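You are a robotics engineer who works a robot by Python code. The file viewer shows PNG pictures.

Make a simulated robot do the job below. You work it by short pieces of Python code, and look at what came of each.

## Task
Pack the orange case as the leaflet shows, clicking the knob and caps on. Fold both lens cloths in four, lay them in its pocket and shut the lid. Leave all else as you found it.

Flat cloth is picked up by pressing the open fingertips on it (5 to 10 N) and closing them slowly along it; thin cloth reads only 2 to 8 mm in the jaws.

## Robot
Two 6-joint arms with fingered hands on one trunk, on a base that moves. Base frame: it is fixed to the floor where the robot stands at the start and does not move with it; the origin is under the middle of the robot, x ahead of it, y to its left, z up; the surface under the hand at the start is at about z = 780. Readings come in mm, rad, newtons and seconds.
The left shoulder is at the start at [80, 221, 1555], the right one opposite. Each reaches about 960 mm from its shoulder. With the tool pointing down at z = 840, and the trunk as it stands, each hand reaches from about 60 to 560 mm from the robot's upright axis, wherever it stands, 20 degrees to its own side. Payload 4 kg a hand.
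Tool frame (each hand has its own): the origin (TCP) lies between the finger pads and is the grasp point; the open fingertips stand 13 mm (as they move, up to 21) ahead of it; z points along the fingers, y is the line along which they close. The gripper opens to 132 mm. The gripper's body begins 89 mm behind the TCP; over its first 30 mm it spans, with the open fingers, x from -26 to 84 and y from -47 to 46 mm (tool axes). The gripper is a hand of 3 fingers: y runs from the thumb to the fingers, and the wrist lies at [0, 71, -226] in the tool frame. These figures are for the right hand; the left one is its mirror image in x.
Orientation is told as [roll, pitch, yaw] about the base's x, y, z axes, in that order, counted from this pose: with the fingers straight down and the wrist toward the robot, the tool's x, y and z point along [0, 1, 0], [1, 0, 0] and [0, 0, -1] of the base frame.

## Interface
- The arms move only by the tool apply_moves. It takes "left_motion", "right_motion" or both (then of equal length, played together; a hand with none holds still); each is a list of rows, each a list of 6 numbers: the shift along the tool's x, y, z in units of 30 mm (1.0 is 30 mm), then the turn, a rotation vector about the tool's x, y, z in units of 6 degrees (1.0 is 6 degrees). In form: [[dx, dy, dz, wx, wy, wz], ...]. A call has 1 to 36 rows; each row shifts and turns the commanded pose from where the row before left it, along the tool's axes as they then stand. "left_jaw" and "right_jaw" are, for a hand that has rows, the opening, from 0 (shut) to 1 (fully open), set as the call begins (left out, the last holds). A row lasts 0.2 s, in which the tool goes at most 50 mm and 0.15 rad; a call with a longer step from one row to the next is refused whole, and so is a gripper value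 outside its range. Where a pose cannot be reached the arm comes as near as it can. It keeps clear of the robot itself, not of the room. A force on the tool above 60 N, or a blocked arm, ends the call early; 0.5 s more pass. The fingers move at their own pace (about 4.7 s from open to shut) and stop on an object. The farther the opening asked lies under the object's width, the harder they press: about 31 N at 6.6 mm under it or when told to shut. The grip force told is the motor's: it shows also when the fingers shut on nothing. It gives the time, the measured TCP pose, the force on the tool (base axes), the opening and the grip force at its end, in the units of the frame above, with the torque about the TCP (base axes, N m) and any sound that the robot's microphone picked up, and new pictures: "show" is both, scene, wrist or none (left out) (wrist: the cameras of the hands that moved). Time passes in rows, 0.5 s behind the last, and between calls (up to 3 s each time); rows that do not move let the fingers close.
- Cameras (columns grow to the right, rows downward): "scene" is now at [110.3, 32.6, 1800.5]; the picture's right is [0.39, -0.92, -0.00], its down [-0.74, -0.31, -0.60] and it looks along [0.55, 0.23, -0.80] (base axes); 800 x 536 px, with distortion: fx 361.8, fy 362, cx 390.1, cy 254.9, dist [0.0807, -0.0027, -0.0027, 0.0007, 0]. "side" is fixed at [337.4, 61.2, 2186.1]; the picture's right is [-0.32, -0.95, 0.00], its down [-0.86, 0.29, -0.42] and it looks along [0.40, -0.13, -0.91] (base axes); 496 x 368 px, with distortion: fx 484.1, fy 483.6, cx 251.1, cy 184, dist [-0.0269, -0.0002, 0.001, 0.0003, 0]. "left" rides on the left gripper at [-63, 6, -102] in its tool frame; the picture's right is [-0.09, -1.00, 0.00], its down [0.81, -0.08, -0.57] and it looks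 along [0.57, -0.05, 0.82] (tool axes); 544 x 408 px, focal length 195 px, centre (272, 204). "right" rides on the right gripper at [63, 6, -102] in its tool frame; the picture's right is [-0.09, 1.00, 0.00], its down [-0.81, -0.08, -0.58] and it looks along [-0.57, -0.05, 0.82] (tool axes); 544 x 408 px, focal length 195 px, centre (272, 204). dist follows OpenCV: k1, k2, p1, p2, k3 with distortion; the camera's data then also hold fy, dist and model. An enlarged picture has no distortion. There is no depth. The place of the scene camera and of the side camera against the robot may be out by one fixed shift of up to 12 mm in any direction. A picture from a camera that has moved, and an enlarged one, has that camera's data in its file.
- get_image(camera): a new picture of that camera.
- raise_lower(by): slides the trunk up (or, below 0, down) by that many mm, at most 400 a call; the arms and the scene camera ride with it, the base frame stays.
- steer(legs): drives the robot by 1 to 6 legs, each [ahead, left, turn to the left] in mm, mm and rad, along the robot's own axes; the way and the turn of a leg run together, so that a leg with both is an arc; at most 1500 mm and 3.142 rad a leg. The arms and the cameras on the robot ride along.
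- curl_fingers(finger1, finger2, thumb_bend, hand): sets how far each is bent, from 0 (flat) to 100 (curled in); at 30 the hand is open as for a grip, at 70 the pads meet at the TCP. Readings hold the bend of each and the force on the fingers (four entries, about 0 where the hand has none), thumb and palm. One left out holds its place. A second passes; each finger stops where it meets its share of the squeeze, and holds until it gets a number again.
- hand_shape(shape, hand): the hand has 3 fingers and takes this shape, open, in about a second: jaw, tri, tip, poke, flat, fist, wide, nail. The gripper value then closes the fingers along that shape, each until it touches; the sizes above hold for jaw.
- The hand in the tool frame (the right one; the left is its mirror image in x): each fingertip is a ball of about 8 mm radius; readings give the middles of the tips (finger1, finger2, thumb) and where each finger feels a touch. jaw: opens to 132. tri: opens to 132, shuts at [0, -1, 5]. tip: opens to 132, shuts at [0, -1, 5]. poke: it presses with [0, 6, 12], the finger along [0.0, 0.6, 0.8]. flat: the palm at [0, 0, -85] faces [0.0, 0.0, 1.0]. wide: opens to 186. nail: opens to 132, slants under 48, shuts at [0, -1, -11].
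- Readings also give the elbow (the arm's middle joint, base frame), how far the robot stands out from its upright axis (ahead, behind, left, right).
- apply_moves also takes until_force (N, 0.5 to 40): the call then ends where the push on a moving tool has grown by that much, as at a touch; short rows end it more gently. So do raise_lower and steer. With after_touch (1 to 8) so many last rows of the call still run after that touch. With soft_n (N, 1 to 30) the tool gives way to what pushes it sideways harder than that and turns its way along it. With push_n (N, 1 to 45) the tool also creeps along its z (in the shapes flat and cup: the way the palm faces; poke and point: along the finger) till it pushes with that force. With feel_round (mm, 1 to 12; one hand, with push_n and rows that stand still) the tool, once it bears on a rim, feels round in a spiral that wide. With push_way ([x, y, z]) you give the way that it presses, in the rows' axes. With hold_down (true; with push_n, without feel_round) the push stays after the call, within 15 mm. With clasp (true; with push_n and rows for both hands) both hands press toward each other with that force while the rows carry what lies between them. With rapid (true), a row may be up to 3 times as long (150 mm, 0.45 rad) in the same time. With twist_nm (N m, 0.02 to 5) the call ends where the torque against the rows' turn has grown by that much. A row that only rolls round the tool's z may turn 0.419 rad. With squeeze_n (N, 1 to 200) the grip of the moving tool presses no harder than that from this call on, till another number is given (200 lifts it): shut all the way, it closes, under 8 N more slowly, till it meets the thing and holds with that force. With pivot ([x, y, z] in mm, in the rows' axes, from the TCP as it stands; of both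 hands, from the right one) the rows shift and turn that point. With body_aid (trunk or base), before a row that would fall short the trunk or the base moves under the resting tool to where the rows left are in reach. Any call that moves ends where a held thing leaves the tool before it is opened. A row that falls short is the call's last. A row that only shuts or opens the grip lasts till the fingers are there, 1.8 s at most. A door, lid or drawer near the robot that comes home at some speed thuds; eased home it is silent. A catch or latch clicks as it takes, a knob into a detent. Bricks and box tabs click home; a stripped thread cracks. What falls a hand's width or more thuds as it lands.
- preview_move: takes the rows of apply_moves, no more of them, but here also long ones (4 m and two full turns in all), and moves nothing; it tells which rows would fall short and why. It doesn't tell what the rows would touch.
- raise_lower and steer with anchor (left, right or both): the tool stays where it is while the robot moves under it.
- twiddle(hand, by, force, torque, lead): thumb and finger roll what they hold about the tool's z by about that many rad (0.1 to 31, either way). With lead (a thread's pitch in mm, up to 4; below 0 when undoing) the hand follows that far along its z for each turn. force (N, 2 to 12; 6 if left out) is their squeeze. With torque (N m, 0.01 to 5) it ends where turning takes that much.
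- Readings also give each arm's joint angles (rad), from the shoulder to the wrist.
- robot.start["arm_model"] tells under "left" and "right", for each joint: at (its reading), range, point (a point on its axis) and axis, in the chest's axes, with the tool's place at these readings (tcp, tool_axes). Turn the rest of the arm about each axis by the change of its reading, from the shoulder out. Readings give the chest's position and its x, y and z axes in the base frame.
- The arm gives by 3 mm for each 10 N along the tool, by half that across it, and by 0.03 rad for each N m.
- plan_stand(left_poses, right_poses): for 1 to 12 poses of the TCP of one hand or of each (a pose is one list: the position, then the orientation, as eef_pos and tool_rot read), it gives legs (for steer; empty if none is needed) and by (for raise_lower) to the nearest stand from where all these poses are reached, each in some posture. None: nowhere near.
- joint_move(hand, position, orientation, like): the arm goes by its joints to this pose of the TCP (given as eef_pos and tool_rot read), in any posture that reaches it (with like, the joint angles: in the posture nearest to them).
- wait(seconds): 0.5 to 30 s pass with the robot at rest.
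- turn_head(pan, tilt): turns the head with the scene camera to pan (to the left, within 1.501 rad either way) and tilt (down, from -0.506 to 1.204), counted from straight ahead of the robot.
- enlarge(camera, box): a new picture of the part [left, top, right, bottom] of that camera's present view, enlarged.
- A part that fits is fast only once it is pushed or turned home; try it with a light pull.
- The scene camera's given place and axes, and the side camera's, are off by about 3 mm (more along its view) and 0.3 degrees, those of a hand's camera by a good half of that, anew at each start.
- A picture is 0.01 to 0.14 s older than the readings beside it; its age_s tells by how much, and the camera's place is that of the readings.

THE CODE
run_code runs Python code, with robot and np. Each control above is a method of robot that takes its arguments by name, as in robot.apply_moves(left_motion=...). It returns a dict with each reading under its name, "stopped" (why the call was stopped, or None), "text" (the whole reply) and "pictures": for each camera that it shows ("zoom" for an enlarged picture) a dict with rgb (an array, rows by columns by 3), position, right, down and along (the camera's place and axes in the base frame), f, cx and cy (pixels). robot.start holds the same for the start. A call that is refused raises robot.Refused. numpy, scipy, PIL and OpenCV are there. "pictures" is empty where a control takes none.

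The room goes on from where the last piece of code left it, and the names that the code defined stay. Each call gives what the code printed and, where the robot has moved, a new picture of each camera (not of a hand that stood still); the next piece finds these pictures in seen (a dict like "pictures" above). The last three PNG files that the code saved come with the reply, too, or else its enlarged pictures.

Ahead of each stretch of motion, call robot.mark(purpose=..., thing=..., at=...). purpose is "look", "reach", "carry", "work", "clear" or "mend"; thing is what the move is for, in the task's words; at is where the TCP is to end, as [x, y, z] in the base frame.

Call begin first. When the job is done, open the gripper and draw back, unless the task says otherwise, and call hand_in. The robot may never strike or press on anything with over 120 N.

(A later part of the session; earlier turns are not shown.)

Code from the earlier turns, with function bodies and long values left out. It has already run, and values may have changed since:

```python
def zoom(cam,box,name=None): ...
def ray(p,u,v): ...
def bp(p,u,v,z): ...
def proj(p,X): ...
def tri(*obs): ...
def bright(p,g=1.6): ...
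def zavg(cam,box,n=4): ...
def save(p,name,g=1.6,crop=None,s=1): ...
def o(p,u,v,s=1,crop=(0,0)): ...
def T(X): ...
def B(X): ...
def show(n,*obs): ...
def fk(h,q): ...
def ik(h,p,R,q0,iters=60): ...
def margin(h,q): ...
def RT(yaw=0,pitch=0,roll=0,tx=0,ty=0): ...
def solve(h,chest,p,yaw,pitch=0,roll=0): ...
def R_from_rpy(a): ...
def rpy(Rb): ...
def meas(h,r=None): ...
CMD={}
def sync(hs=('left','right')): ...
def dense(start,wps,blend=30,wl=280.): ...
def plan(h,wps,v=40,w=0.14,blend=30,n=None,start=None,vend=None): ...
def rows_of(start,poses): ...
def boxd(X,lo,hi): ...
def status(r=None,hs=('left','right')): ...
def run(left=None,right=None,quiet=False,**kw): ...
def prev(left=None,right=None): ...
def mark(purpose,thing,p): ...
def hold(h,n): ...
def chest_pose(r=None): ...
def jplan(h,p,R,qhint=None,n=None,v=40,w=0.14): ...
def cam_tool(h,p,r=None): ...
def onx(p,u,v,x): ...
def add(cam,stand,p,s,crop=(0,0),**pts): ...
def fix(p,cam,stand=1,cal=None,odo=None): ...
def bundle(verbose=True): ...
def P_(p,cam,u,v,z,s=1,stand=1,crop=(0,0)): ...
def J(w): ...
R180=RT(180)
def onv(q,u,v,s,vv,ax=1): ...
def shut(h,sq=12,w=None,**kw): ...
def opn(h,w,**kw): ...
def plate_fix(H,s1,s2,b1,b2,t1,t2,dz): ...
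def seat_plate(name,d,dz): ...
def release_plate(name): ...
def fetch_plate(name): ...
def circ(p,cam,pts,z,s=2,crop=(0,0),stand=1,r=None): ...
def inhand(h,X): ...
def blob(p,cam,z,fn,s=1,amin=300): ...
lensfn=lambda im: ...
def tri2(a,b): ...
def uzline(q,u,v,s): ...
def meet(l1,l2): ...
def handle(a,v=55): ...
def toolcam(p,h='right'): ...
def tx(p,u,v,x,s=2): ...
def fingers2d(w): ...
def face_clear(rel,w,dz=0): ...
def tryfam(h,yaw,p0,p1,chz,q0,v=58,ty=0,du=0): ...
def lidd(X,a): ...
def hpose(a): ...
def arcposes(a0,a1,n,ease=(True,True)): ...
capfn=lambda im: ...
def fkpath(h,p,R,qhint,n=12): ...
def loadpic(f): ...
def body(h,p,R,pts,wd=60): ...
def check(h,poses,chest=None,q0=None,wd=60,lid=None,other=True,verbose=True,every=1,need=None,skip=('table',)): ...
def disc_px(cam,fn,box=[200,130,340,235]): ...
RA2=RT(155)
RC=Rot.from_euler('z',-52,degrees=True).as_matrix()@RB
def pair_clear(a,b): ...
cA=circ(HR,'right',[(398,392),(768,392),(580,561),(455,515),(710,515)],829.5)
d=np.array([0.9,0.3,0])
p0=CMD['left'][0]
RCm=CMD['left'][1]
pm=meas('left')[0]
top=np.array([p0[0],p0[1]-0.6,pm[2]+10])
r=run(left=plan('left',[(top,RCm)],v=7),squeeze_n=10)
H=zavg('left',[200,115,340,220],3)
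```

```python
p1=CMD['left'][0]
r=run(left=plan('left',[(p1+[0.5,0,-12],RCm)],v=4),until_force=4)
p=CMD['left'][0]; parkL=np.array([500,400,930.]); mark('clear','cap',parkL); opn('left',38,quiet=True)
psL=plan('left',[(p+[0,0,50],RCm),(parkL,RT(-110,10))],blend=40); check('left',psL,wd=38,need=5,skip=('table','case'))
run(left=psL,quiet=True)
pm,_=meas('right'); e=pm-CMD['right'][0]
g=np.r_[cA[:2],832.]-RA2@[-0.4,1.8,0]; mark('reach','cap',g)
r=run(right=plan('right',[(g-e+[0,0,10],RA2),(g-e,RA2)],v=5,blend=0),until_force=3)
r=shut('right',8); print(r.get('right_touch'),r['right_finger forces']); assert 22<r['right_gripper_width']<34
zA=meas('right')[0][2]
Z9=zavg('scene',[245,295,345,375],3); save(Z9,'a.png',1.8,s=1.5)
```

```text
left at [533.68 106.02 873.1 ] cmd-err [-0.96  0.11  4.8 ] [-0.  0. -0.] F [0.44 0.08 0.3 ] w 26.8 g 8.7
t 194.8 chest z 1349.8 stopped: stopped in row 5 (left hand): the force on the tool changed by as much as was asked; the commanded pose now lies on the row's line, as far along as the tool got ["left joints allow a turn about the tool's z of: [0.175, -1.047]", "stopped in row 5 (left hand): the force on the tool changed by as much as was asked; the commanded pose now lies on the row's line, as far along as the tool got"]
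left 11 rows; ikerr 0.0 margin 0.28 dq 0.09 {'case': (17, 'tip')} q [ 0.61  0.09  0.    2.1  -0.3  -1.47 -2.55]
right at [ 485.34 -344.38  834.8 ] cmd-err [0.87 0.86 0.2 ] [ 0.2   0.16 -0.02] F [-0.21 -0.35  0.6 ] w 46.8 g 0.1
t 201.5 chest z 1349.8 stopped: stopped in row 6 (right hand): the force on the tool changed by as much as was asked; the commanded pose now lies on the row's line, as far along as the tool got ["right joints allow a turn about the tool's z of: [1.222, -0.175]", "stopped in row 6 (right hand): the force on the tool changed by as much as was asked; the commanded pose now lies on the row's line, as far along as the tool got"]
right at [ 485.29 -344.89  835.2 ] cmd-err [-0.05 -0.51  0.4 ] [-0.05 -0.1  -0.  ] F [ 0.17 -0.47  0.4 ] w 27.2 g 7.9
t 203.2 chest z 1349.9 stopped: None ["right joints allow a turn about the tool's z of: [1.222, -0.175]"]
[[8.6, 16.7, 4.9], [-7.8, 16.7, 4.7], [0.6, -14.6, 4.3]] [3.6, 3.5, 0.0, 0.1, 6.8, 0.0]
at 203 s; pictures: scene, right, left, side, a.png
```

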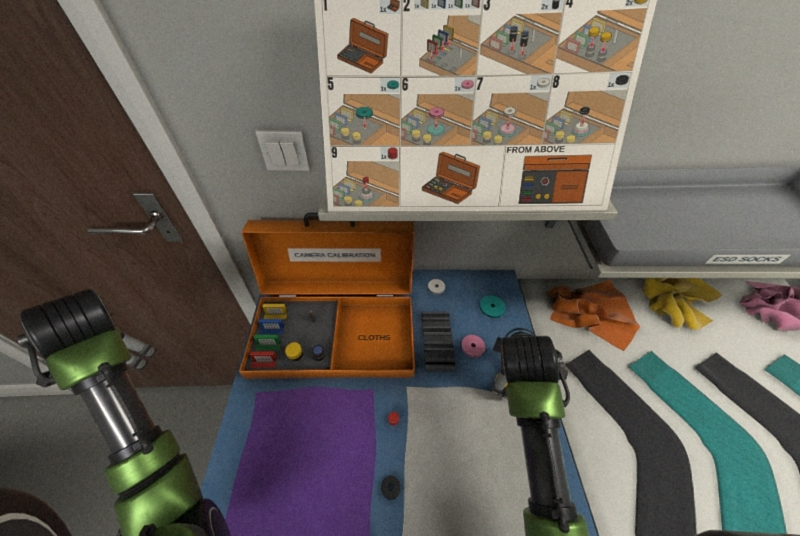

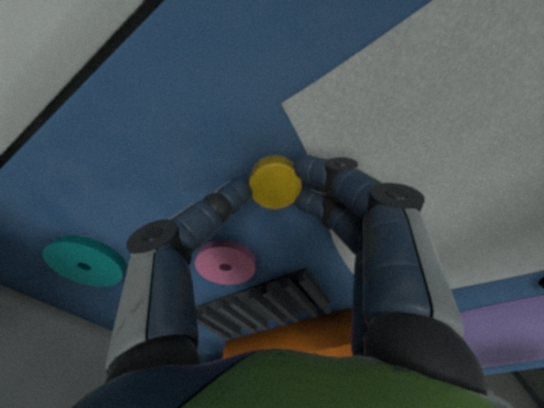

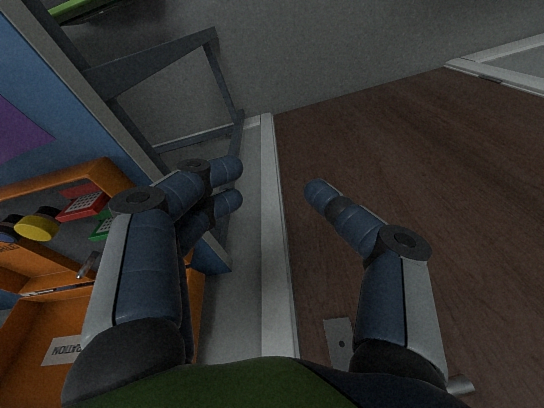

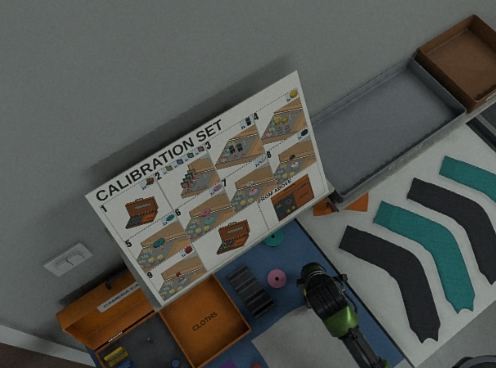

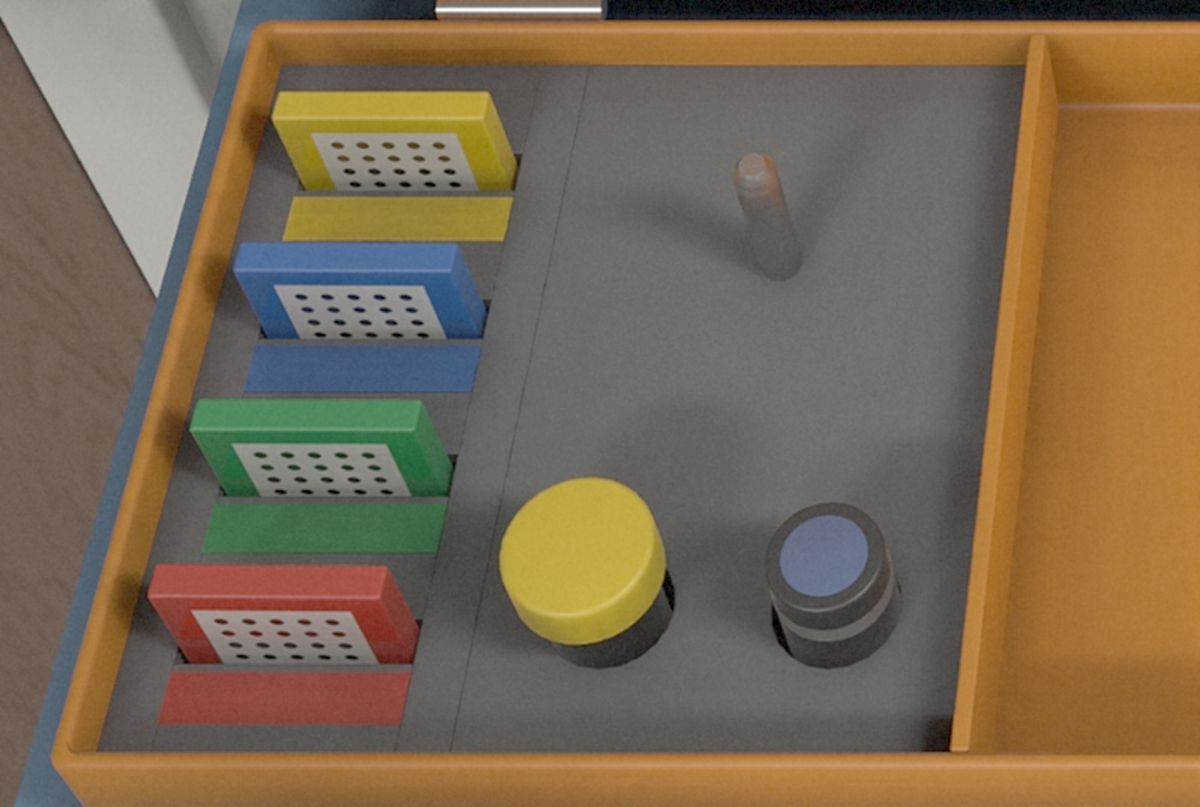

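```python
lr=circ(Z9,'scene',[(780,557),(868,552),(828,515),(820,596)],864.5,1.5); print('post',P_(Z9,'scene',753,166,882.5,1.5))
HTe=zavg('right',[30,215,150,305],3); HPk=zavg('right',[180,225,280,300],3)
g=CMD['right'][0]; tgt=np.array([lr[0],lr[1]-1.7,901.])-R180@[-0.3,1.8,0]
ps=plan('right',[(g+[0,10,60],RA2),(tgt+[-5,-90,14],R180),(tgt+[0,0,10],R180),(tgt,R180)],blend=36); check('right',ps,wd=28,need=8)
mark('carry','cap',tgt-[0,0,30]); r=run(right=ps)
H=zavg('right',[200,115,340,220],3); save(H,'a.png',2.3,s=2)
```

```text
centre [531.48  59.  ] dia 18.95 res 0.0 z 864.5
post [618.5   84.08 882.5 ]
right 13 rows; ikerr 0.0 margin 0.28 dq 0.12 {'table': (19, 'tip'), 'case': (28, 'tip')} q [-0.85  0.38  0.    1.62 -0.51 -1.51 -2.39]
right at [532.96  55.86 901.  ] cmd-err [-0.32 -1.14 -0.  ] [ 0.23 -0.   -0.08] F [ 0.01 -0.32 -0.2 ] w 27.2 g 7.8
t 207.1 chest z 1349.9 stopped: None ["right joints allow a turn about the tool's z of: [0.873, -0.524]"]
at 207 s; pictures: scene, right, side, a.png
```

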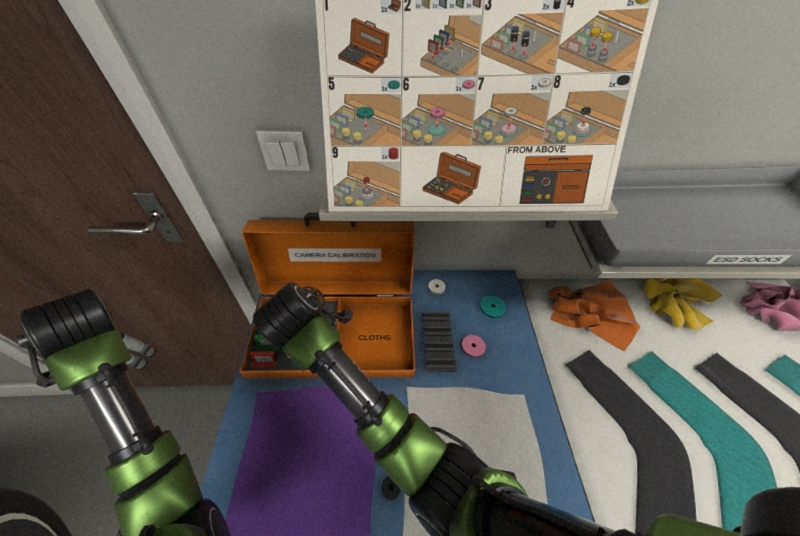

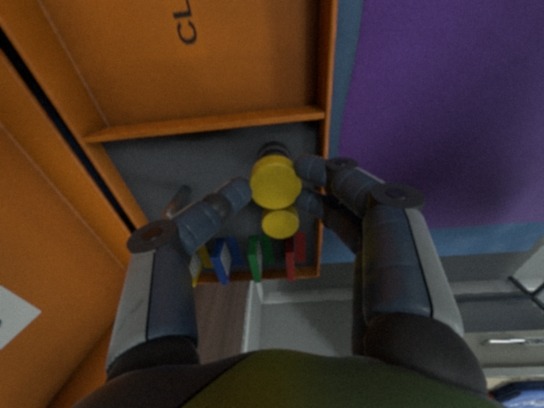

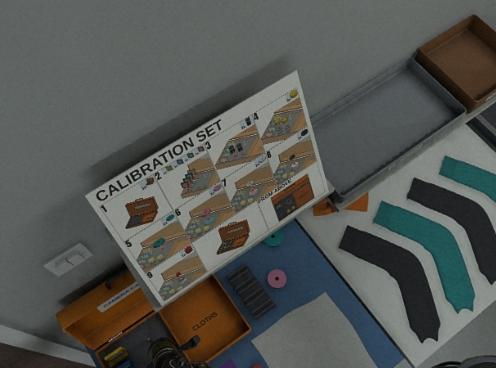

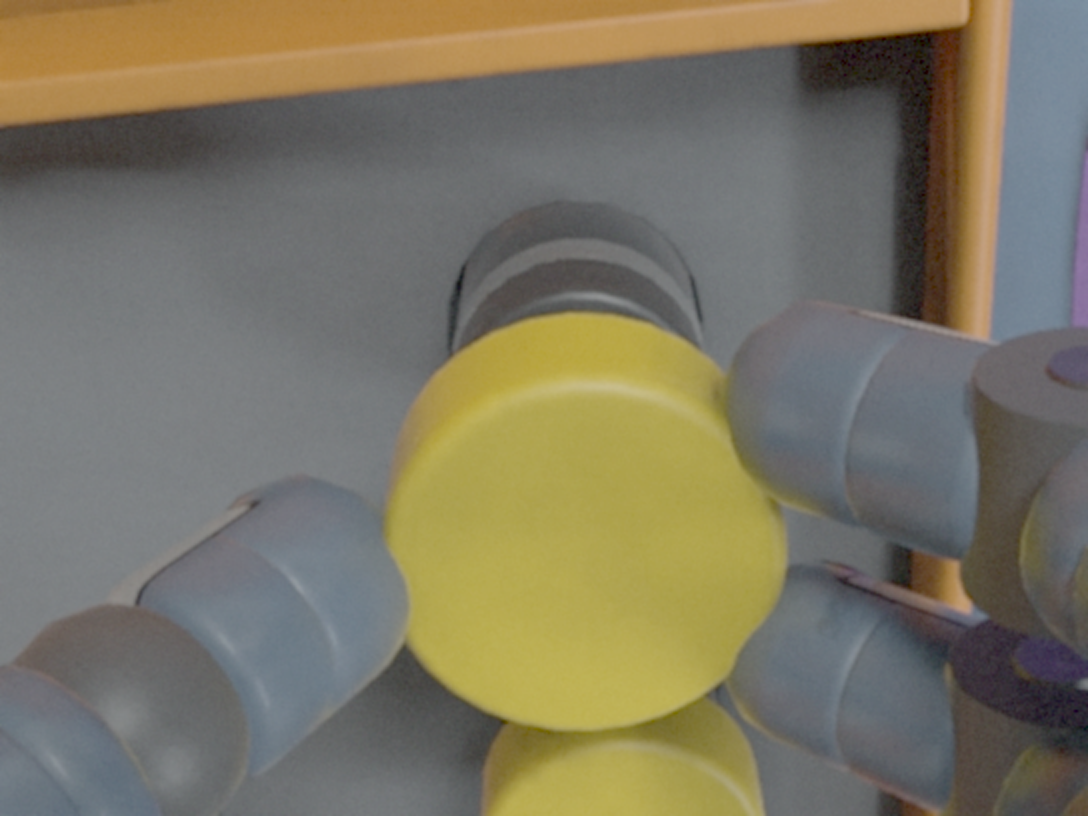

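```python
z=meas('right')[0][2]
band=circ(H,'right',[(466,305),(490,273),(530,246),(575,238),(630,247),(670,275),(692,305)],853,r=13.1)
lt=circ(H,'right',[(510,317),(545,300),(580,296),(620,301),(655,317)],864,r=12.6)
cb=circ(H,'right',[(410,410),(450,357),(500,327),(575,311),(640,319),(690,342),(720,370)],z-19,r=16.6)
ct=circ(H,'right',[(385,530),(585,731),(470,700),(700,700),(788,550)],z-5.7)
d=((band+lt)/2-(cb+ct)/2)*[1,1,0]; print(d); assert np.abs(d).max()<2.5
p0=CMD['right'][0]; mark('work','cap',[531,57,870])
r=run(right=plan('right',[(p0+d+[0,0,-14],R180),(p0+d+[0,0,-33],R180)],v=4.5,blend=0),until_force=6,squeeze_n=14); print(r.get('right_touch'),r['right_finger forces'])
```

```text
centre [530.3   56.51] dia 26.2 res 0.09 z 853
centre [530.26  57.89] dia 25.2 res 0.08 z 864
centre [530.57  56.36] dia 33.2 res 0.14 z 882.0
centre [530.18  56.68] dia 33.18 res 0.05 z 895.3
[-0.1   0.68 -0.  ]
right at [533.37  57.2  875.3 ] cmd-err [ 0.19 -0.49  7.3 ] [ 0.23 -0.   -0.08] F [-0.62 -0.65  1.6 ] w 27.2 g 14.0
t 209.4 chest z 1349.8 stopped: stopped in row 9 (right hand): the force on the tool changed by as much as was asked; the commanded pose now lies on the row's line, as far along as the tool got ["right joints allow a turn about the tool's z of: [1.047, -0.524]", "stopped in row 9 (right hand): the force on the tool changed by as much as was asked; the commanded pose now lies on the row's line, as far along as the tool got"]
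[[8.0, 14.9, 5.5], [-8.6, 14.7, 3.8], [0.0, -14.9, 3.6]] [8.0, 7.3, 0.1, 0.0, 13.5, 0.0]
at 209 s; pictures: scene, right, side
```

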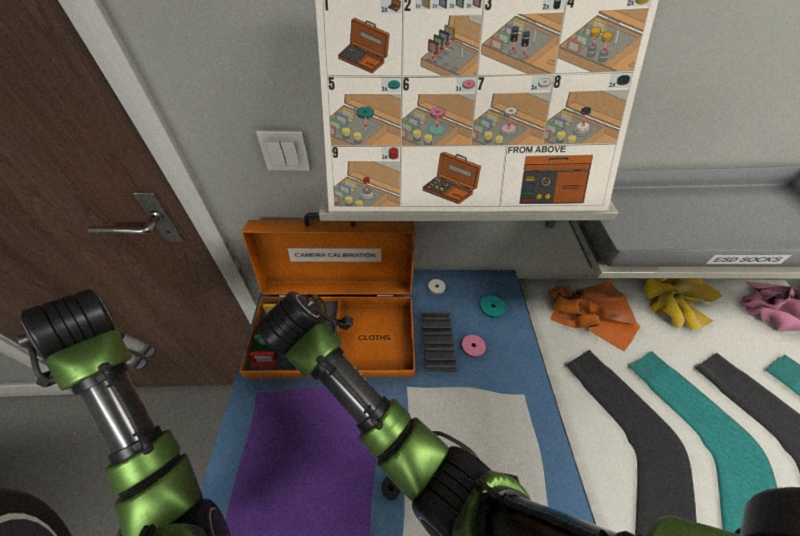

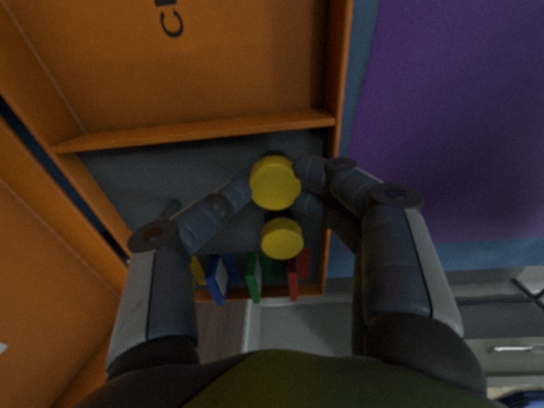

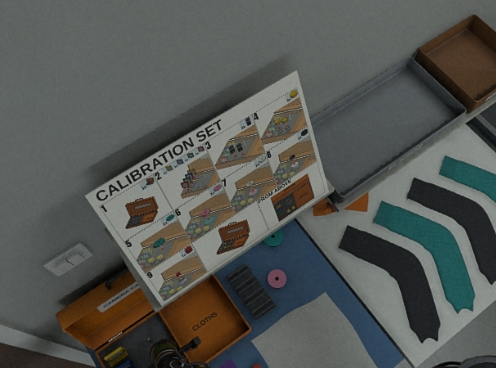

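```python
p0,RCm=CMD['right']
r=run(right=[(p0+[0,0,-1.5*i],RCm) for i in range(1,10)],until_force=24,squeeze_n=26); print(r.get('right_touch'),r['right_finger forces'])
snap='snap' in r['text']
if snap:
    pm=meas('right')[0]
    r=run(right=plan('right',[(np.array([p0[0],p0[1],pm[2]+10]),RCm)],v=7),squeeze_n=10)
H=zavg('right',[200,115,340,220],3); save(H,'a.png',2.3,s=1.5)
Z=zavg('scene',[290,325,345,372],3); save(Z,'b.png',2.0)
```

```text
right at [533.69  57.21 869.7 ] cmd-err [0.32 0.01 7.9 ] [ 0.17 -0.    0.06] F [-2.56 -1.21 18.3 ] w 27.6 g 26.0
t 211.7 chest z 1350.0 stopped: None ["right joints allow a turn about the tool's z of: [1.047, -0.524]", 'heard: snap']
[[7.3, 15.5, 4.2], [-8.4, 14.3, 2.5], [-0.1, -13.8, 0.5]] [16.8, 15.2, 0.0, 0.0, 24.7, 0.0]
right at [533.14  56.43 879.3 ] cmd-err [-0.23 -0.77 -0.4 ] [-0.06  0.   -0.  ] F [-0.03 -0.1  -0.8 ] w 26.4 g 10.6
t 213.1 chest z 1349.8 stopped: None ["right joints allow a turn about the tool's z of: [1.047, -0.524]"]
at 213 s; pictures: scene, right, side, a.png, b.png
```

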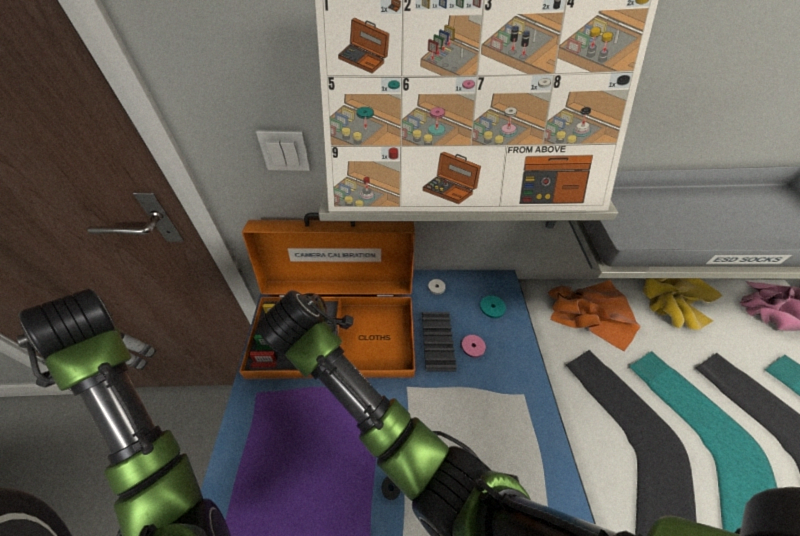

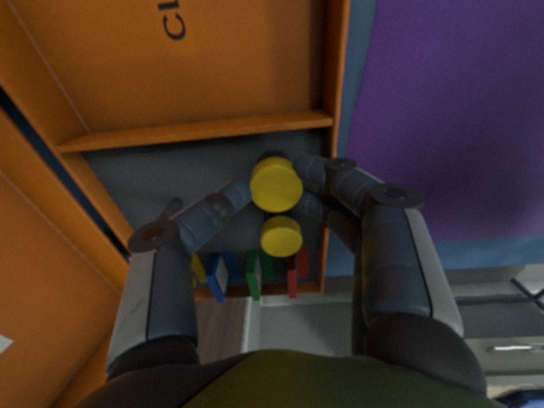

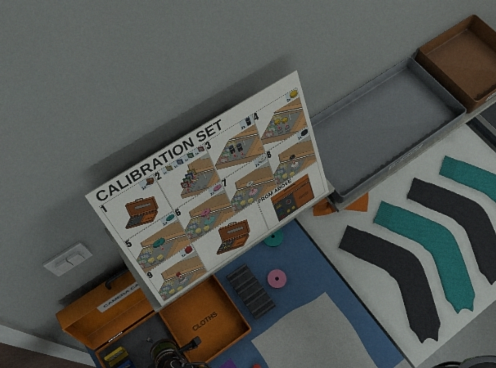

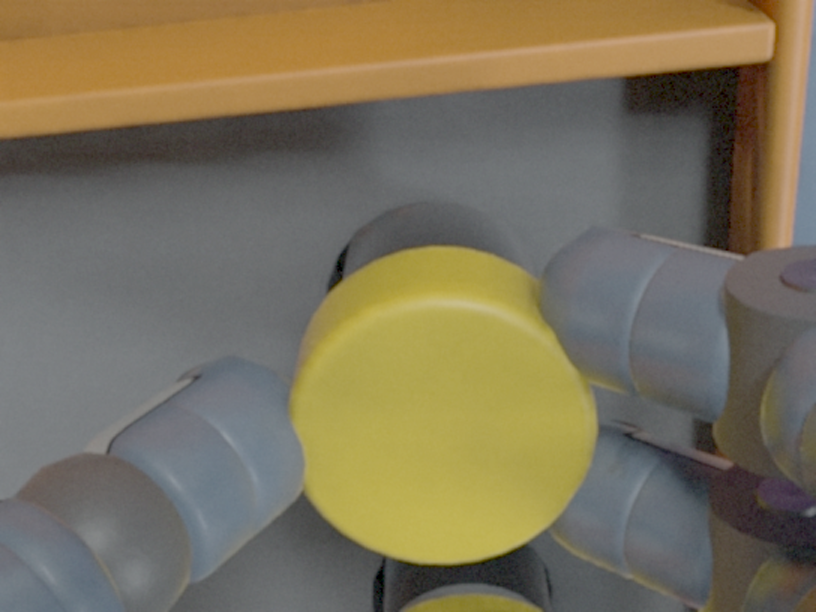

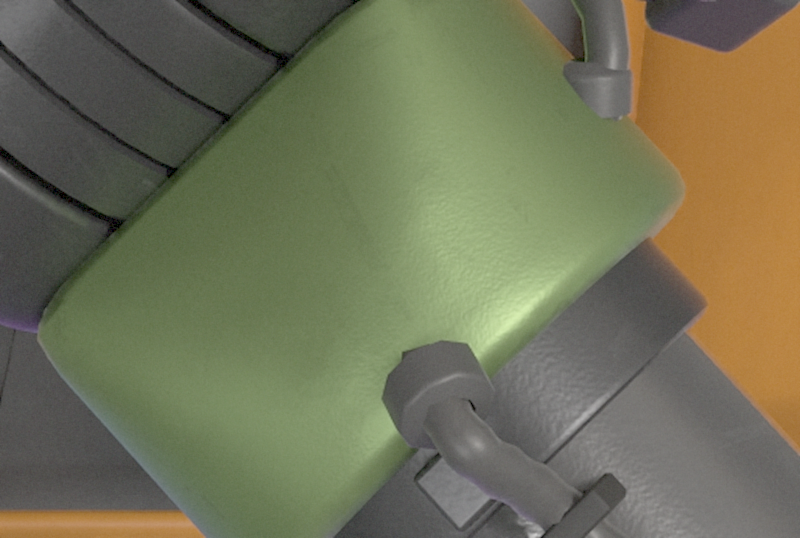

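```python
p1=CMD['right'][0]
r=run(right=plan('right',[(p1+[0,0,-11],RCm)],v=4),until_force=4)
p=CMD['right'][0]; mark('clear','cap',p+[0,0,40]); opn('right',38,quiet=True)
R140=RT(140); gT=np.array([672.,-357.,835.])
ps=plan('right',[(p+[0,0,42],RCm),(np.array([600,-200,905]),RT(155)),(gT+[0,0,45],R140),(gT+[0,0,20],R140)],blend=36); check('right',ps,wd=78,need=5,skip=('table','case'))
mark('reach','teal disc',gT); run(right=ps[:2],quiet=True); r=run(right=ps[2:],right_jaw=J(76))
H=zavg('right',[190,110,360,237],3); save(H,'a.png',2,s=2)
```

```text
right at [533.09  56.97 872.1 ] cmd-err [-0.28 -0.23  3.4 ] [-0.06  0.11  0.  ] F [-0.15 -0.16  1.4 ] w 26.4 g 10.3
t 214.7 chest z 1349.8 stopped: stopped in row 5 (right hand): the force on the tool changed by as much as was asked; the commanded pose now lies on the row's line, as far along as the tool got ["right joints allow a turn about the tool's z of: [1.047, -0.524]", "stopped in row 5 (right hand): the force on the tool changed by as much as was asked; the commanded pose now lies on the row's line, as far along as the tool got"]
right 14 rows; ikerr 0.0 margin 0.43 dq 0.08 {'table': (19, 'tip'), 'shelf': (27, 'wrist'), 'case': (19, 'tip')} q [-0.01  0.3   0.    1.6  -0.44 -1.36 -2.46]
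right at [ 672.73 -358.16  856.5 ] cmd-err [ 0.73 -1.16  1.5 ] [-0.15 -0.18  0.2 ] F [-0.23  0.28  0.4 ] w 76.4 g 0.1
t 219.9 chest z 1349.9 stopped: None ["right joints allow a turn about the tool's z of: [1.222, -0.349]"]
at 220 s; pictures: scene, right, side, a.png
```

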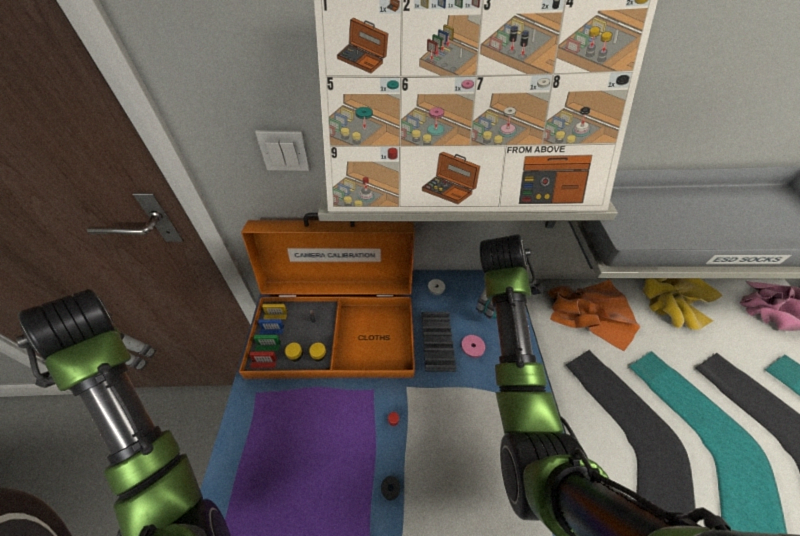

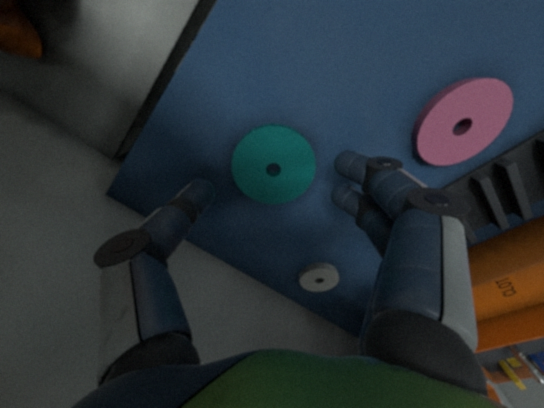

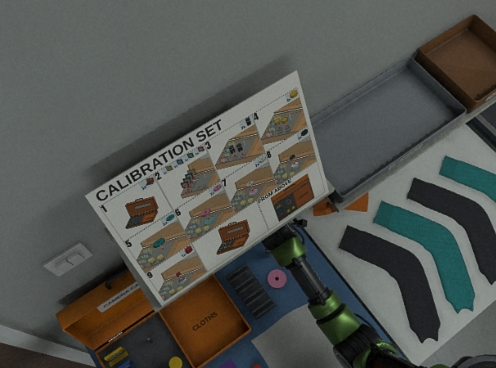

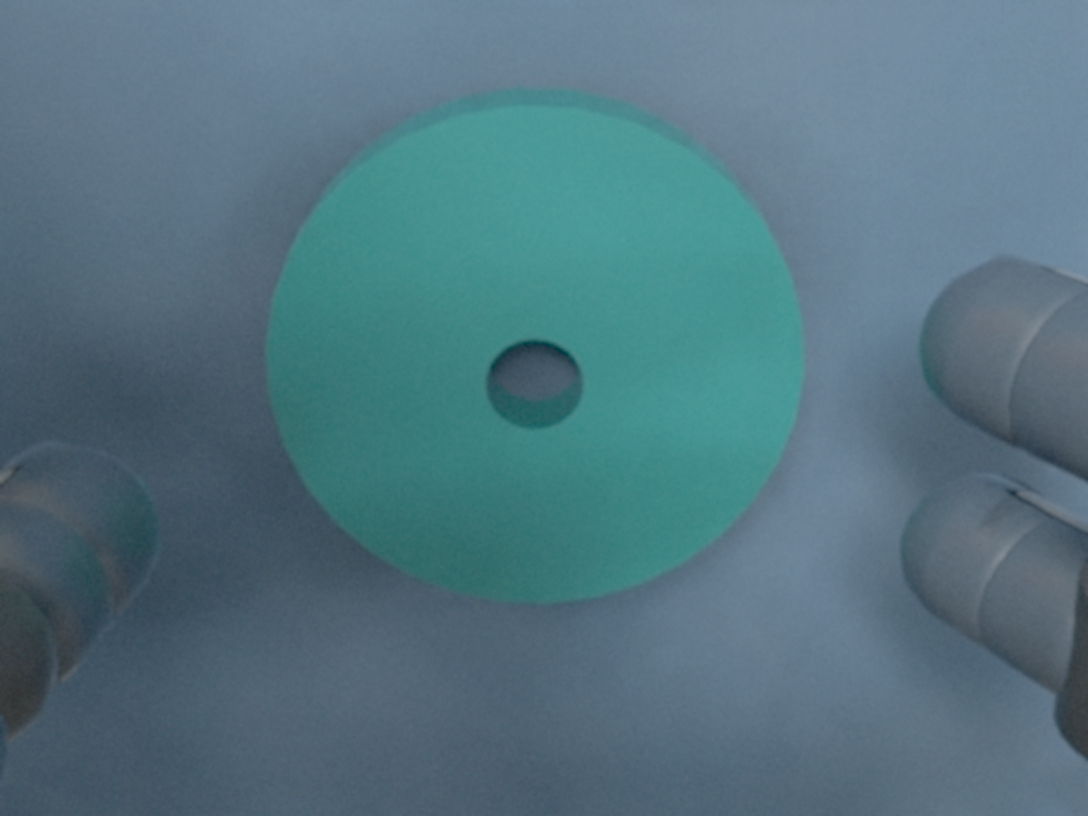

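```python
def grab_disc(c,R,off=1.1,h='right',sq=6):
    p,_=meas(h); e=p-CMD[h][0]
    g=np.r_[c[:2],831.5]-R@[-0.3,off,0]
    run(**{h:plan(h,[(g-e+[0,0,11],R),(g-e,R)],v=5,blend=0)},until_force=3)
    r=run(**{h:hold(h,5)},**{h+'_jaw':0.0},squeeze_n=sq,push_n=4)
    print(r.get(h+'_touch'),r[h+'_finger forces'],r[h+'_fingertips'])
    H=zavg(h,[190,120,360,247],3); save(H,'a.png',2,s=2); return H
c=circ(H,'right',[(266,350),(804,350),(535,104),(535,603),(345,535),(725,532),(340,180),(730,185)],827); circ(H,'right',[(486,384),(583,384),(535,340),(535,429)],827)
H=grab_disc(c,R140,1.0)
```

```text
centre [ 670.81 -357.65] dia 61.36 res 0.2 z 827
centre [ 670.76 -357.57] dia 11.11 res 0.0 z 827
right at [ 671.88 -358.22  834.3 ] cmd-err [ 1.22 -0.85  4.3 ] [-0.07 -0.09  0.2 ] F [ 0.01 -0.32  0.3 ] w 76.4 g 0.0
t 222.0 chest z 1349.8 stopped: stopped in row 7 (right hand): the force on the tool changed by as much as was asked; the commanded pose now lies on the row's line, as far along as the tool got ["right joints allow a turn about the tool's z of: [1.222, -0.524]", "stopped in row 7 (right hand): the force on the tool changed by as much as was asked; the commanded pose now lies on the row's line, as far along as the tool got"]
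right at [ 672.01 -358.46  834.2 ] cmd-err [ 0.13 -0.25 -0.1 ] [-0.   -0.    0.11] F [-0.54 -1.09  4.7 ] w 54.4 g 6.0
t 224.5 chest z 1349.9 stopped: None ["right joints allow a turn about the tool's z of: [1.222, -0.524]"]
[[9.8, 30.6, 9.9], [-9.9, 31.0, 10.2], [0.0, -30.1, 6.9]] [4.1, 4.2, 0.0, 0.1, 5.0, 0.0] [[11.5, 34.8, 4.7], [-12.5, 35.1, 4.3], [-0.1, -37.1, 3.9]]
at 225 s; pictures: scene, right, side, a.png
```

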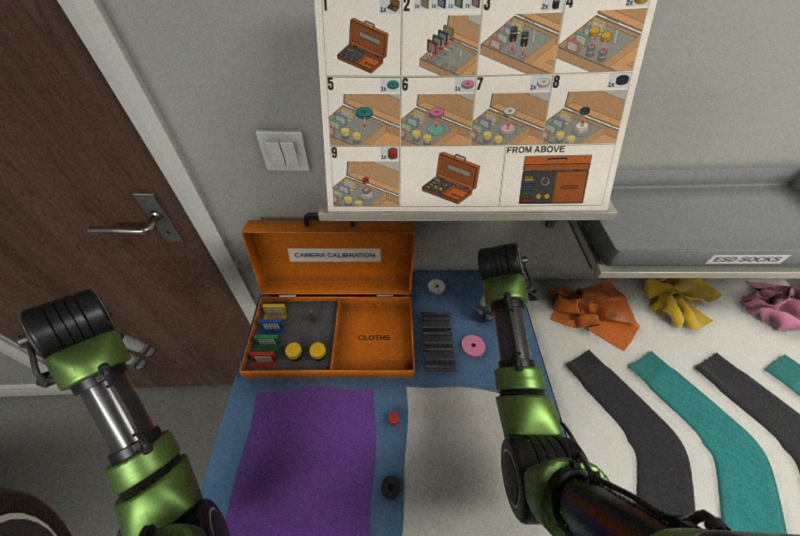

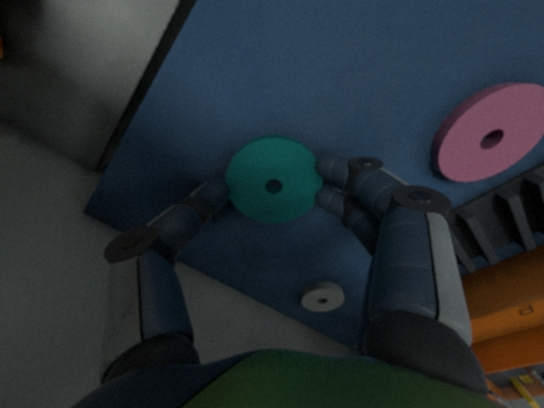

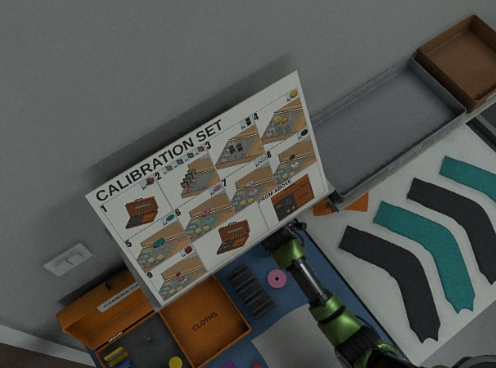

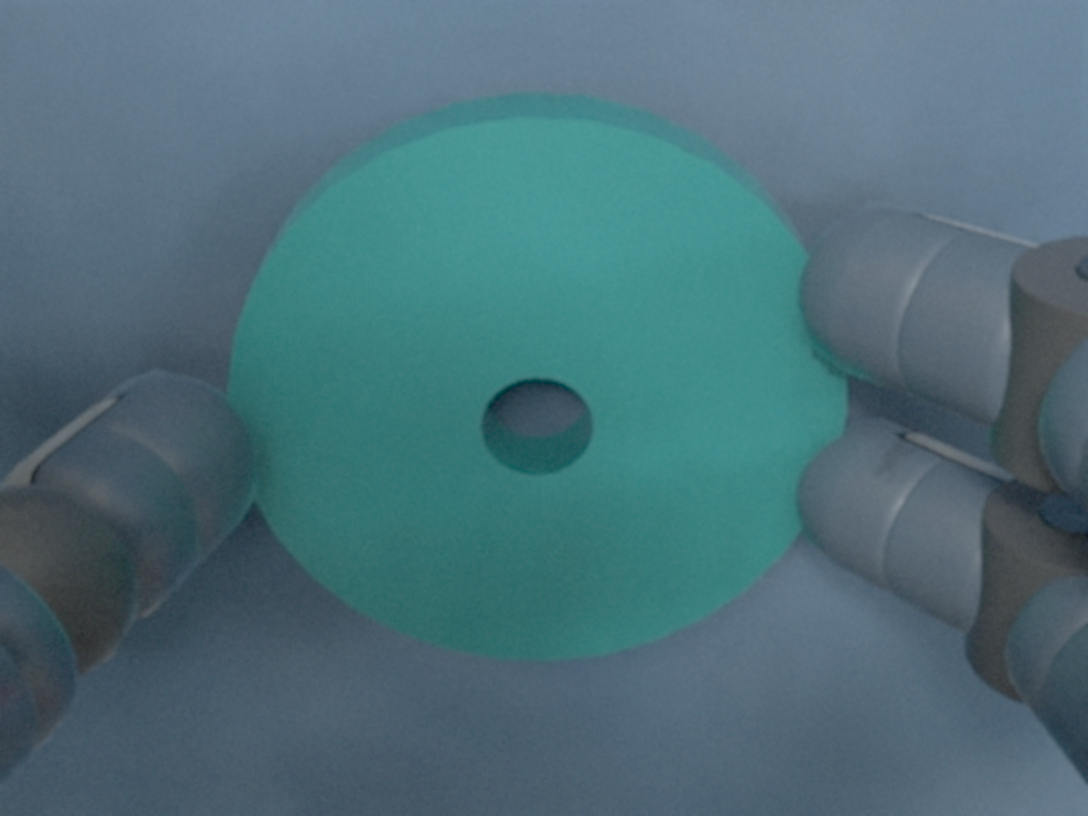

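```python
POST=np.array([617.7,82.4,882.5])
def carry_disc(name,lt,R0_,R1,via,zrest,sq=3,hov=905.):
    g=CMD['right'][0]; e=np.array([0,0,-2.5])
    tgt=np.array([POST[0],POST[1],hov])-R1@[lt[0],lt[1],0]
    wps=[(g+[0,0,45],R0_)]+via+[(tgt-e+[0,0,6],R1),(tgt-e,R1)]
    ps=plan('right',wps,blend=36,v=36); check('right',ps,wd=60,need=5,skip=('table','case'))
    mark('carry',name,[tgt[0],tgt[1],zrest]); r=run(right=ps,squeeze_n=sq); print(r.get('right_touch'),r['right_finger forces'])
    assert r['stopped'] is None
    H=zavg('right',[190,120,360,247],2); save(H,'a.png',2,s=2)
    pm,_=meas('right'); d=(tgt-pm)*[1,1,0]; p0=CMD['right'][0]
    r=run(right=plan('right',[(p0+d+[0,0,-3],R1),(p0+d+[0,0,zrest-4-pm[2]],R1)],v=5,blend=0),until_force=3); print(r.get('right_touch'),r['right_finger forces'])
    H2_=zavg('right',[190,120,360,247],2); save(H2_,'b.png',2,s=2); return H
c=circ(H,'right',[(227,390),(848,400),(540,117),(540,661),(330,590),(745,590),(300,215),(770,205)],826); lt=inhand('right',c); print(lt)
Hh=carry_disc('teal disc',lt,R140,R140,[(np.array([600,-215,908]),R140),(np.array([600,10,912]),R140)],856.)
```

```text
centre [ 670.84 -356.55] dia 62.34 res 0.12 z 826
[-0.72  2.14  8.2 ]
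right 16 rows; ikerr 0.0 margin 0.23 dq 0.14 {'table': (16, 'tip'), 'shelf': (20, 'wrist'), 'case': (34, 'tip'), 'brk2': (20, 'wrist')} q [-0.8   0.73  0.    1.06 -0.7  -1.69 -1.76]
right at [619.78  81.21 905.3 ] cmd-err [ 0.91  0.74 -2.2 ] [-0.21  0.02 -0.31] F [-0.09 -0.29 -0.5 ] w 54.4 g 2.5
t 228.2 chest z 1349.9 stopped: None ["right joints allow a turn about the tool's z of: [0.698, -1.222]"]
[[10.2, 27.8, 6.7], [-9.2, 28.1, 6.9], [-0.2, -31.1, 7.0]] [1.3, 1.3, 0.0, 0.0, 2.4, 0.1]
right at [619.41  81.01 856.7 ] cmd-err [1.44 1.28 2.5 ] [-0.16 -0.01 -0.31] F [ 0.35 -0.21  1.4 ] w 54.4 g 2.7
t 231.3 chest z 1349.8 stopped: stopped in row 13 (right hand): the force on the tool changed by as much as was asked; the commanded pose now lies on the row's line, as far along as the tool got ["right joints allow a turn about the tool's z of: [0.698, -1.222]", "stopped in row 13 (right hand): the force on the tool changed by as much as was asked; the commanded pose now lies on the row's line, as far along as the tool got"]
[[10.5, 28.8, 7.6], [-8.8, 28.3, 7.0], [-0.2, -31.5, 7.0]] [1.5, 1.5, 0.0, 0.1, 3.3, 0.1]
at 231 s; pictures: scene, right, side, a.png, b.png
```

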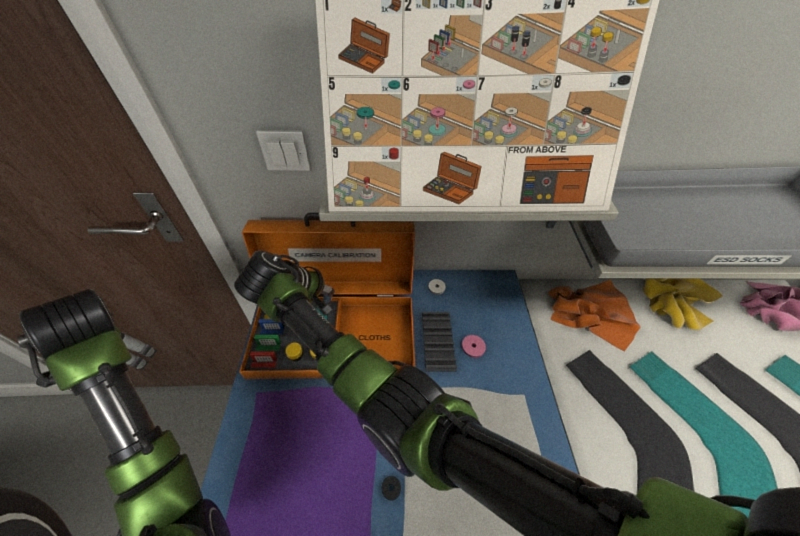

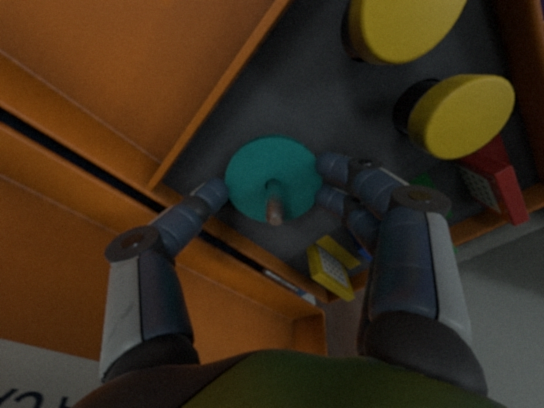

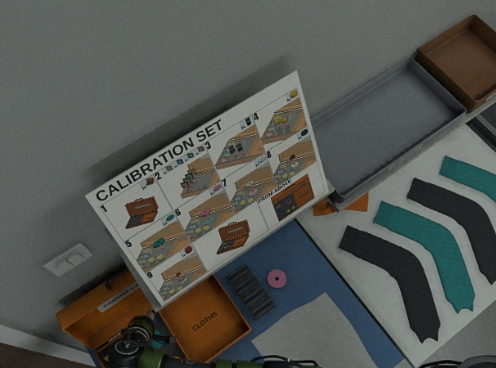

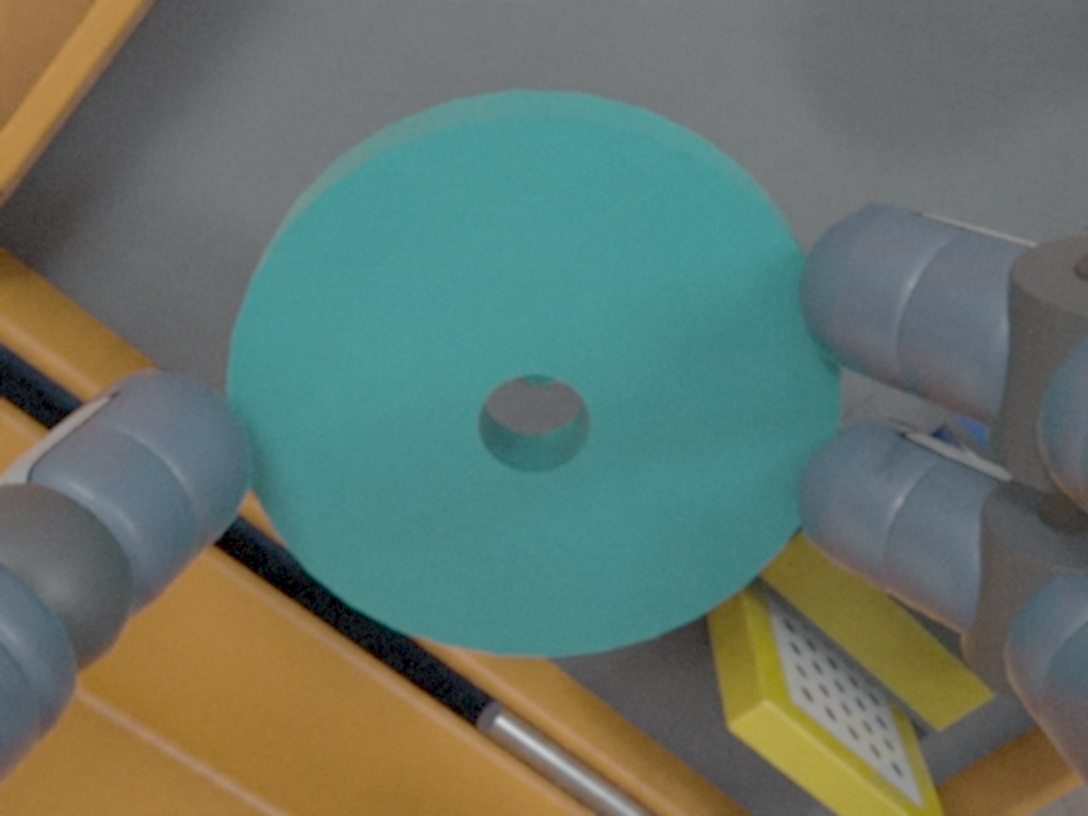

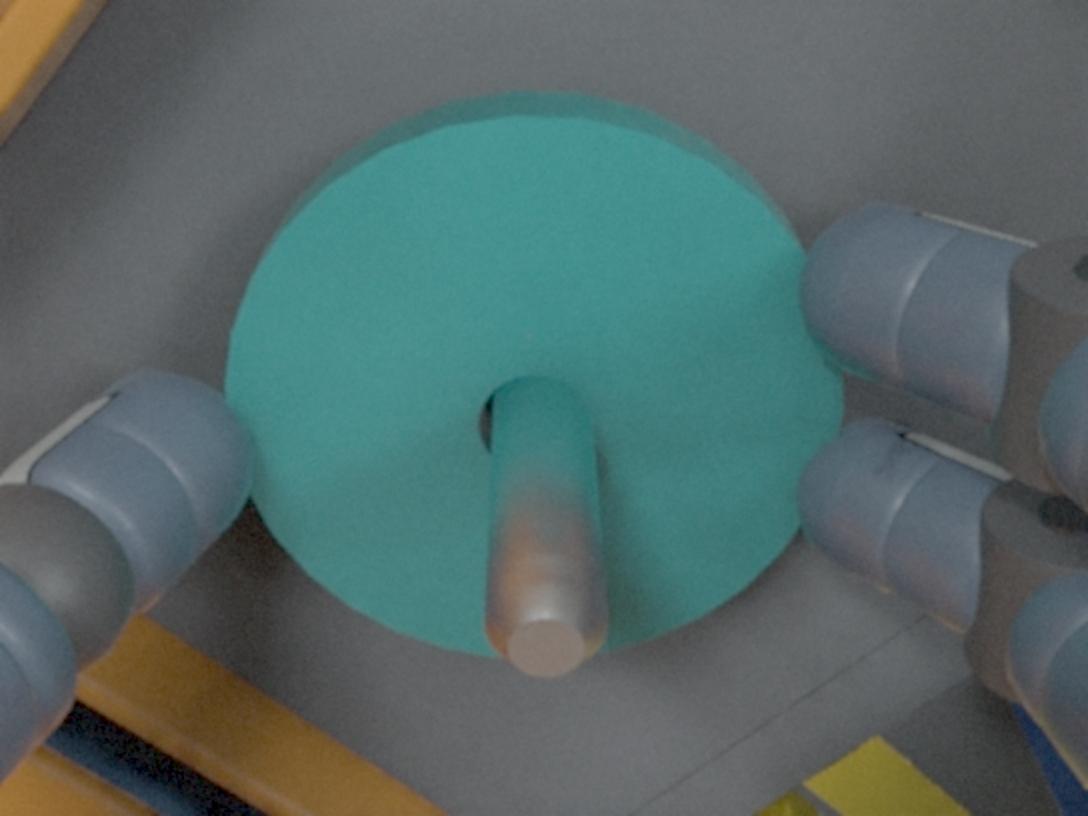

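```python
H=zavg('right',[190,120,360,247],2); print('post',P_(H,'right',546,648,882.5,2),P_(H,'right',546,648,883.5,2))
def to_next(name,prevname,wrel,g,R,wopen,via=[]):
    p,R0_=CMD['right']; mark('clear',prevname,[p[0],p[1],908]); opn('right',wrel,quiet=True,squeeze_n=8)
    ps=plan('right',[(np.array([p[0],p[1],912]),R0_)]+via+[(g+[0,0,52],R),(g+[0,0,20],R)],blend=30); check('right',ps,wd=max(wrel,wopen),need=3,skip=('table','case','lid'))
    mark('reach',name,g); run(right=ps[:2],quiet=True); r=run(right=ps[2:],right_jaw=J(wopen))
    H=zavg('right',[190,110,360,237],3); save(H,'a.png',2,s=2); return H
H=to_next('pink disc','teal disc',67,np.array([564.,-293.,835.]),R140,67,via=[(np.array([595,0,912]),R140),(np.array([570,-220,905]),R140)])
```

```text
post [618.52  83.64 882.5 ] [617.94  83.05 883.5 ]
right 14 rows; ikerr 0.0 margin 0.22 dq 0.18 {'table': (19, 'tip'), 'shelf': (24, 'wrist'), 'case': (2, 'tip'), 'brk2': (26, 'wrist'), 'lid': (22, 'tip')} q [-0.19  0.04  0.    1.94 -0.52 -1.51 -2.35]
right at [ 564.41 -294.31  854.1 ] cmd-err [ 0.41 -1.31 -0.9 ] [-0.  -0.   0.2] F [-0.15 -0.48  0.  ] w 67.2 g 0.1
t 236.2 chest z 1349.9 stopped: None ["right joints allow a turn about the tool's z of: [0.873, -0.524]"]
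at 236 s; pictures: scene, right, side, a.png
```

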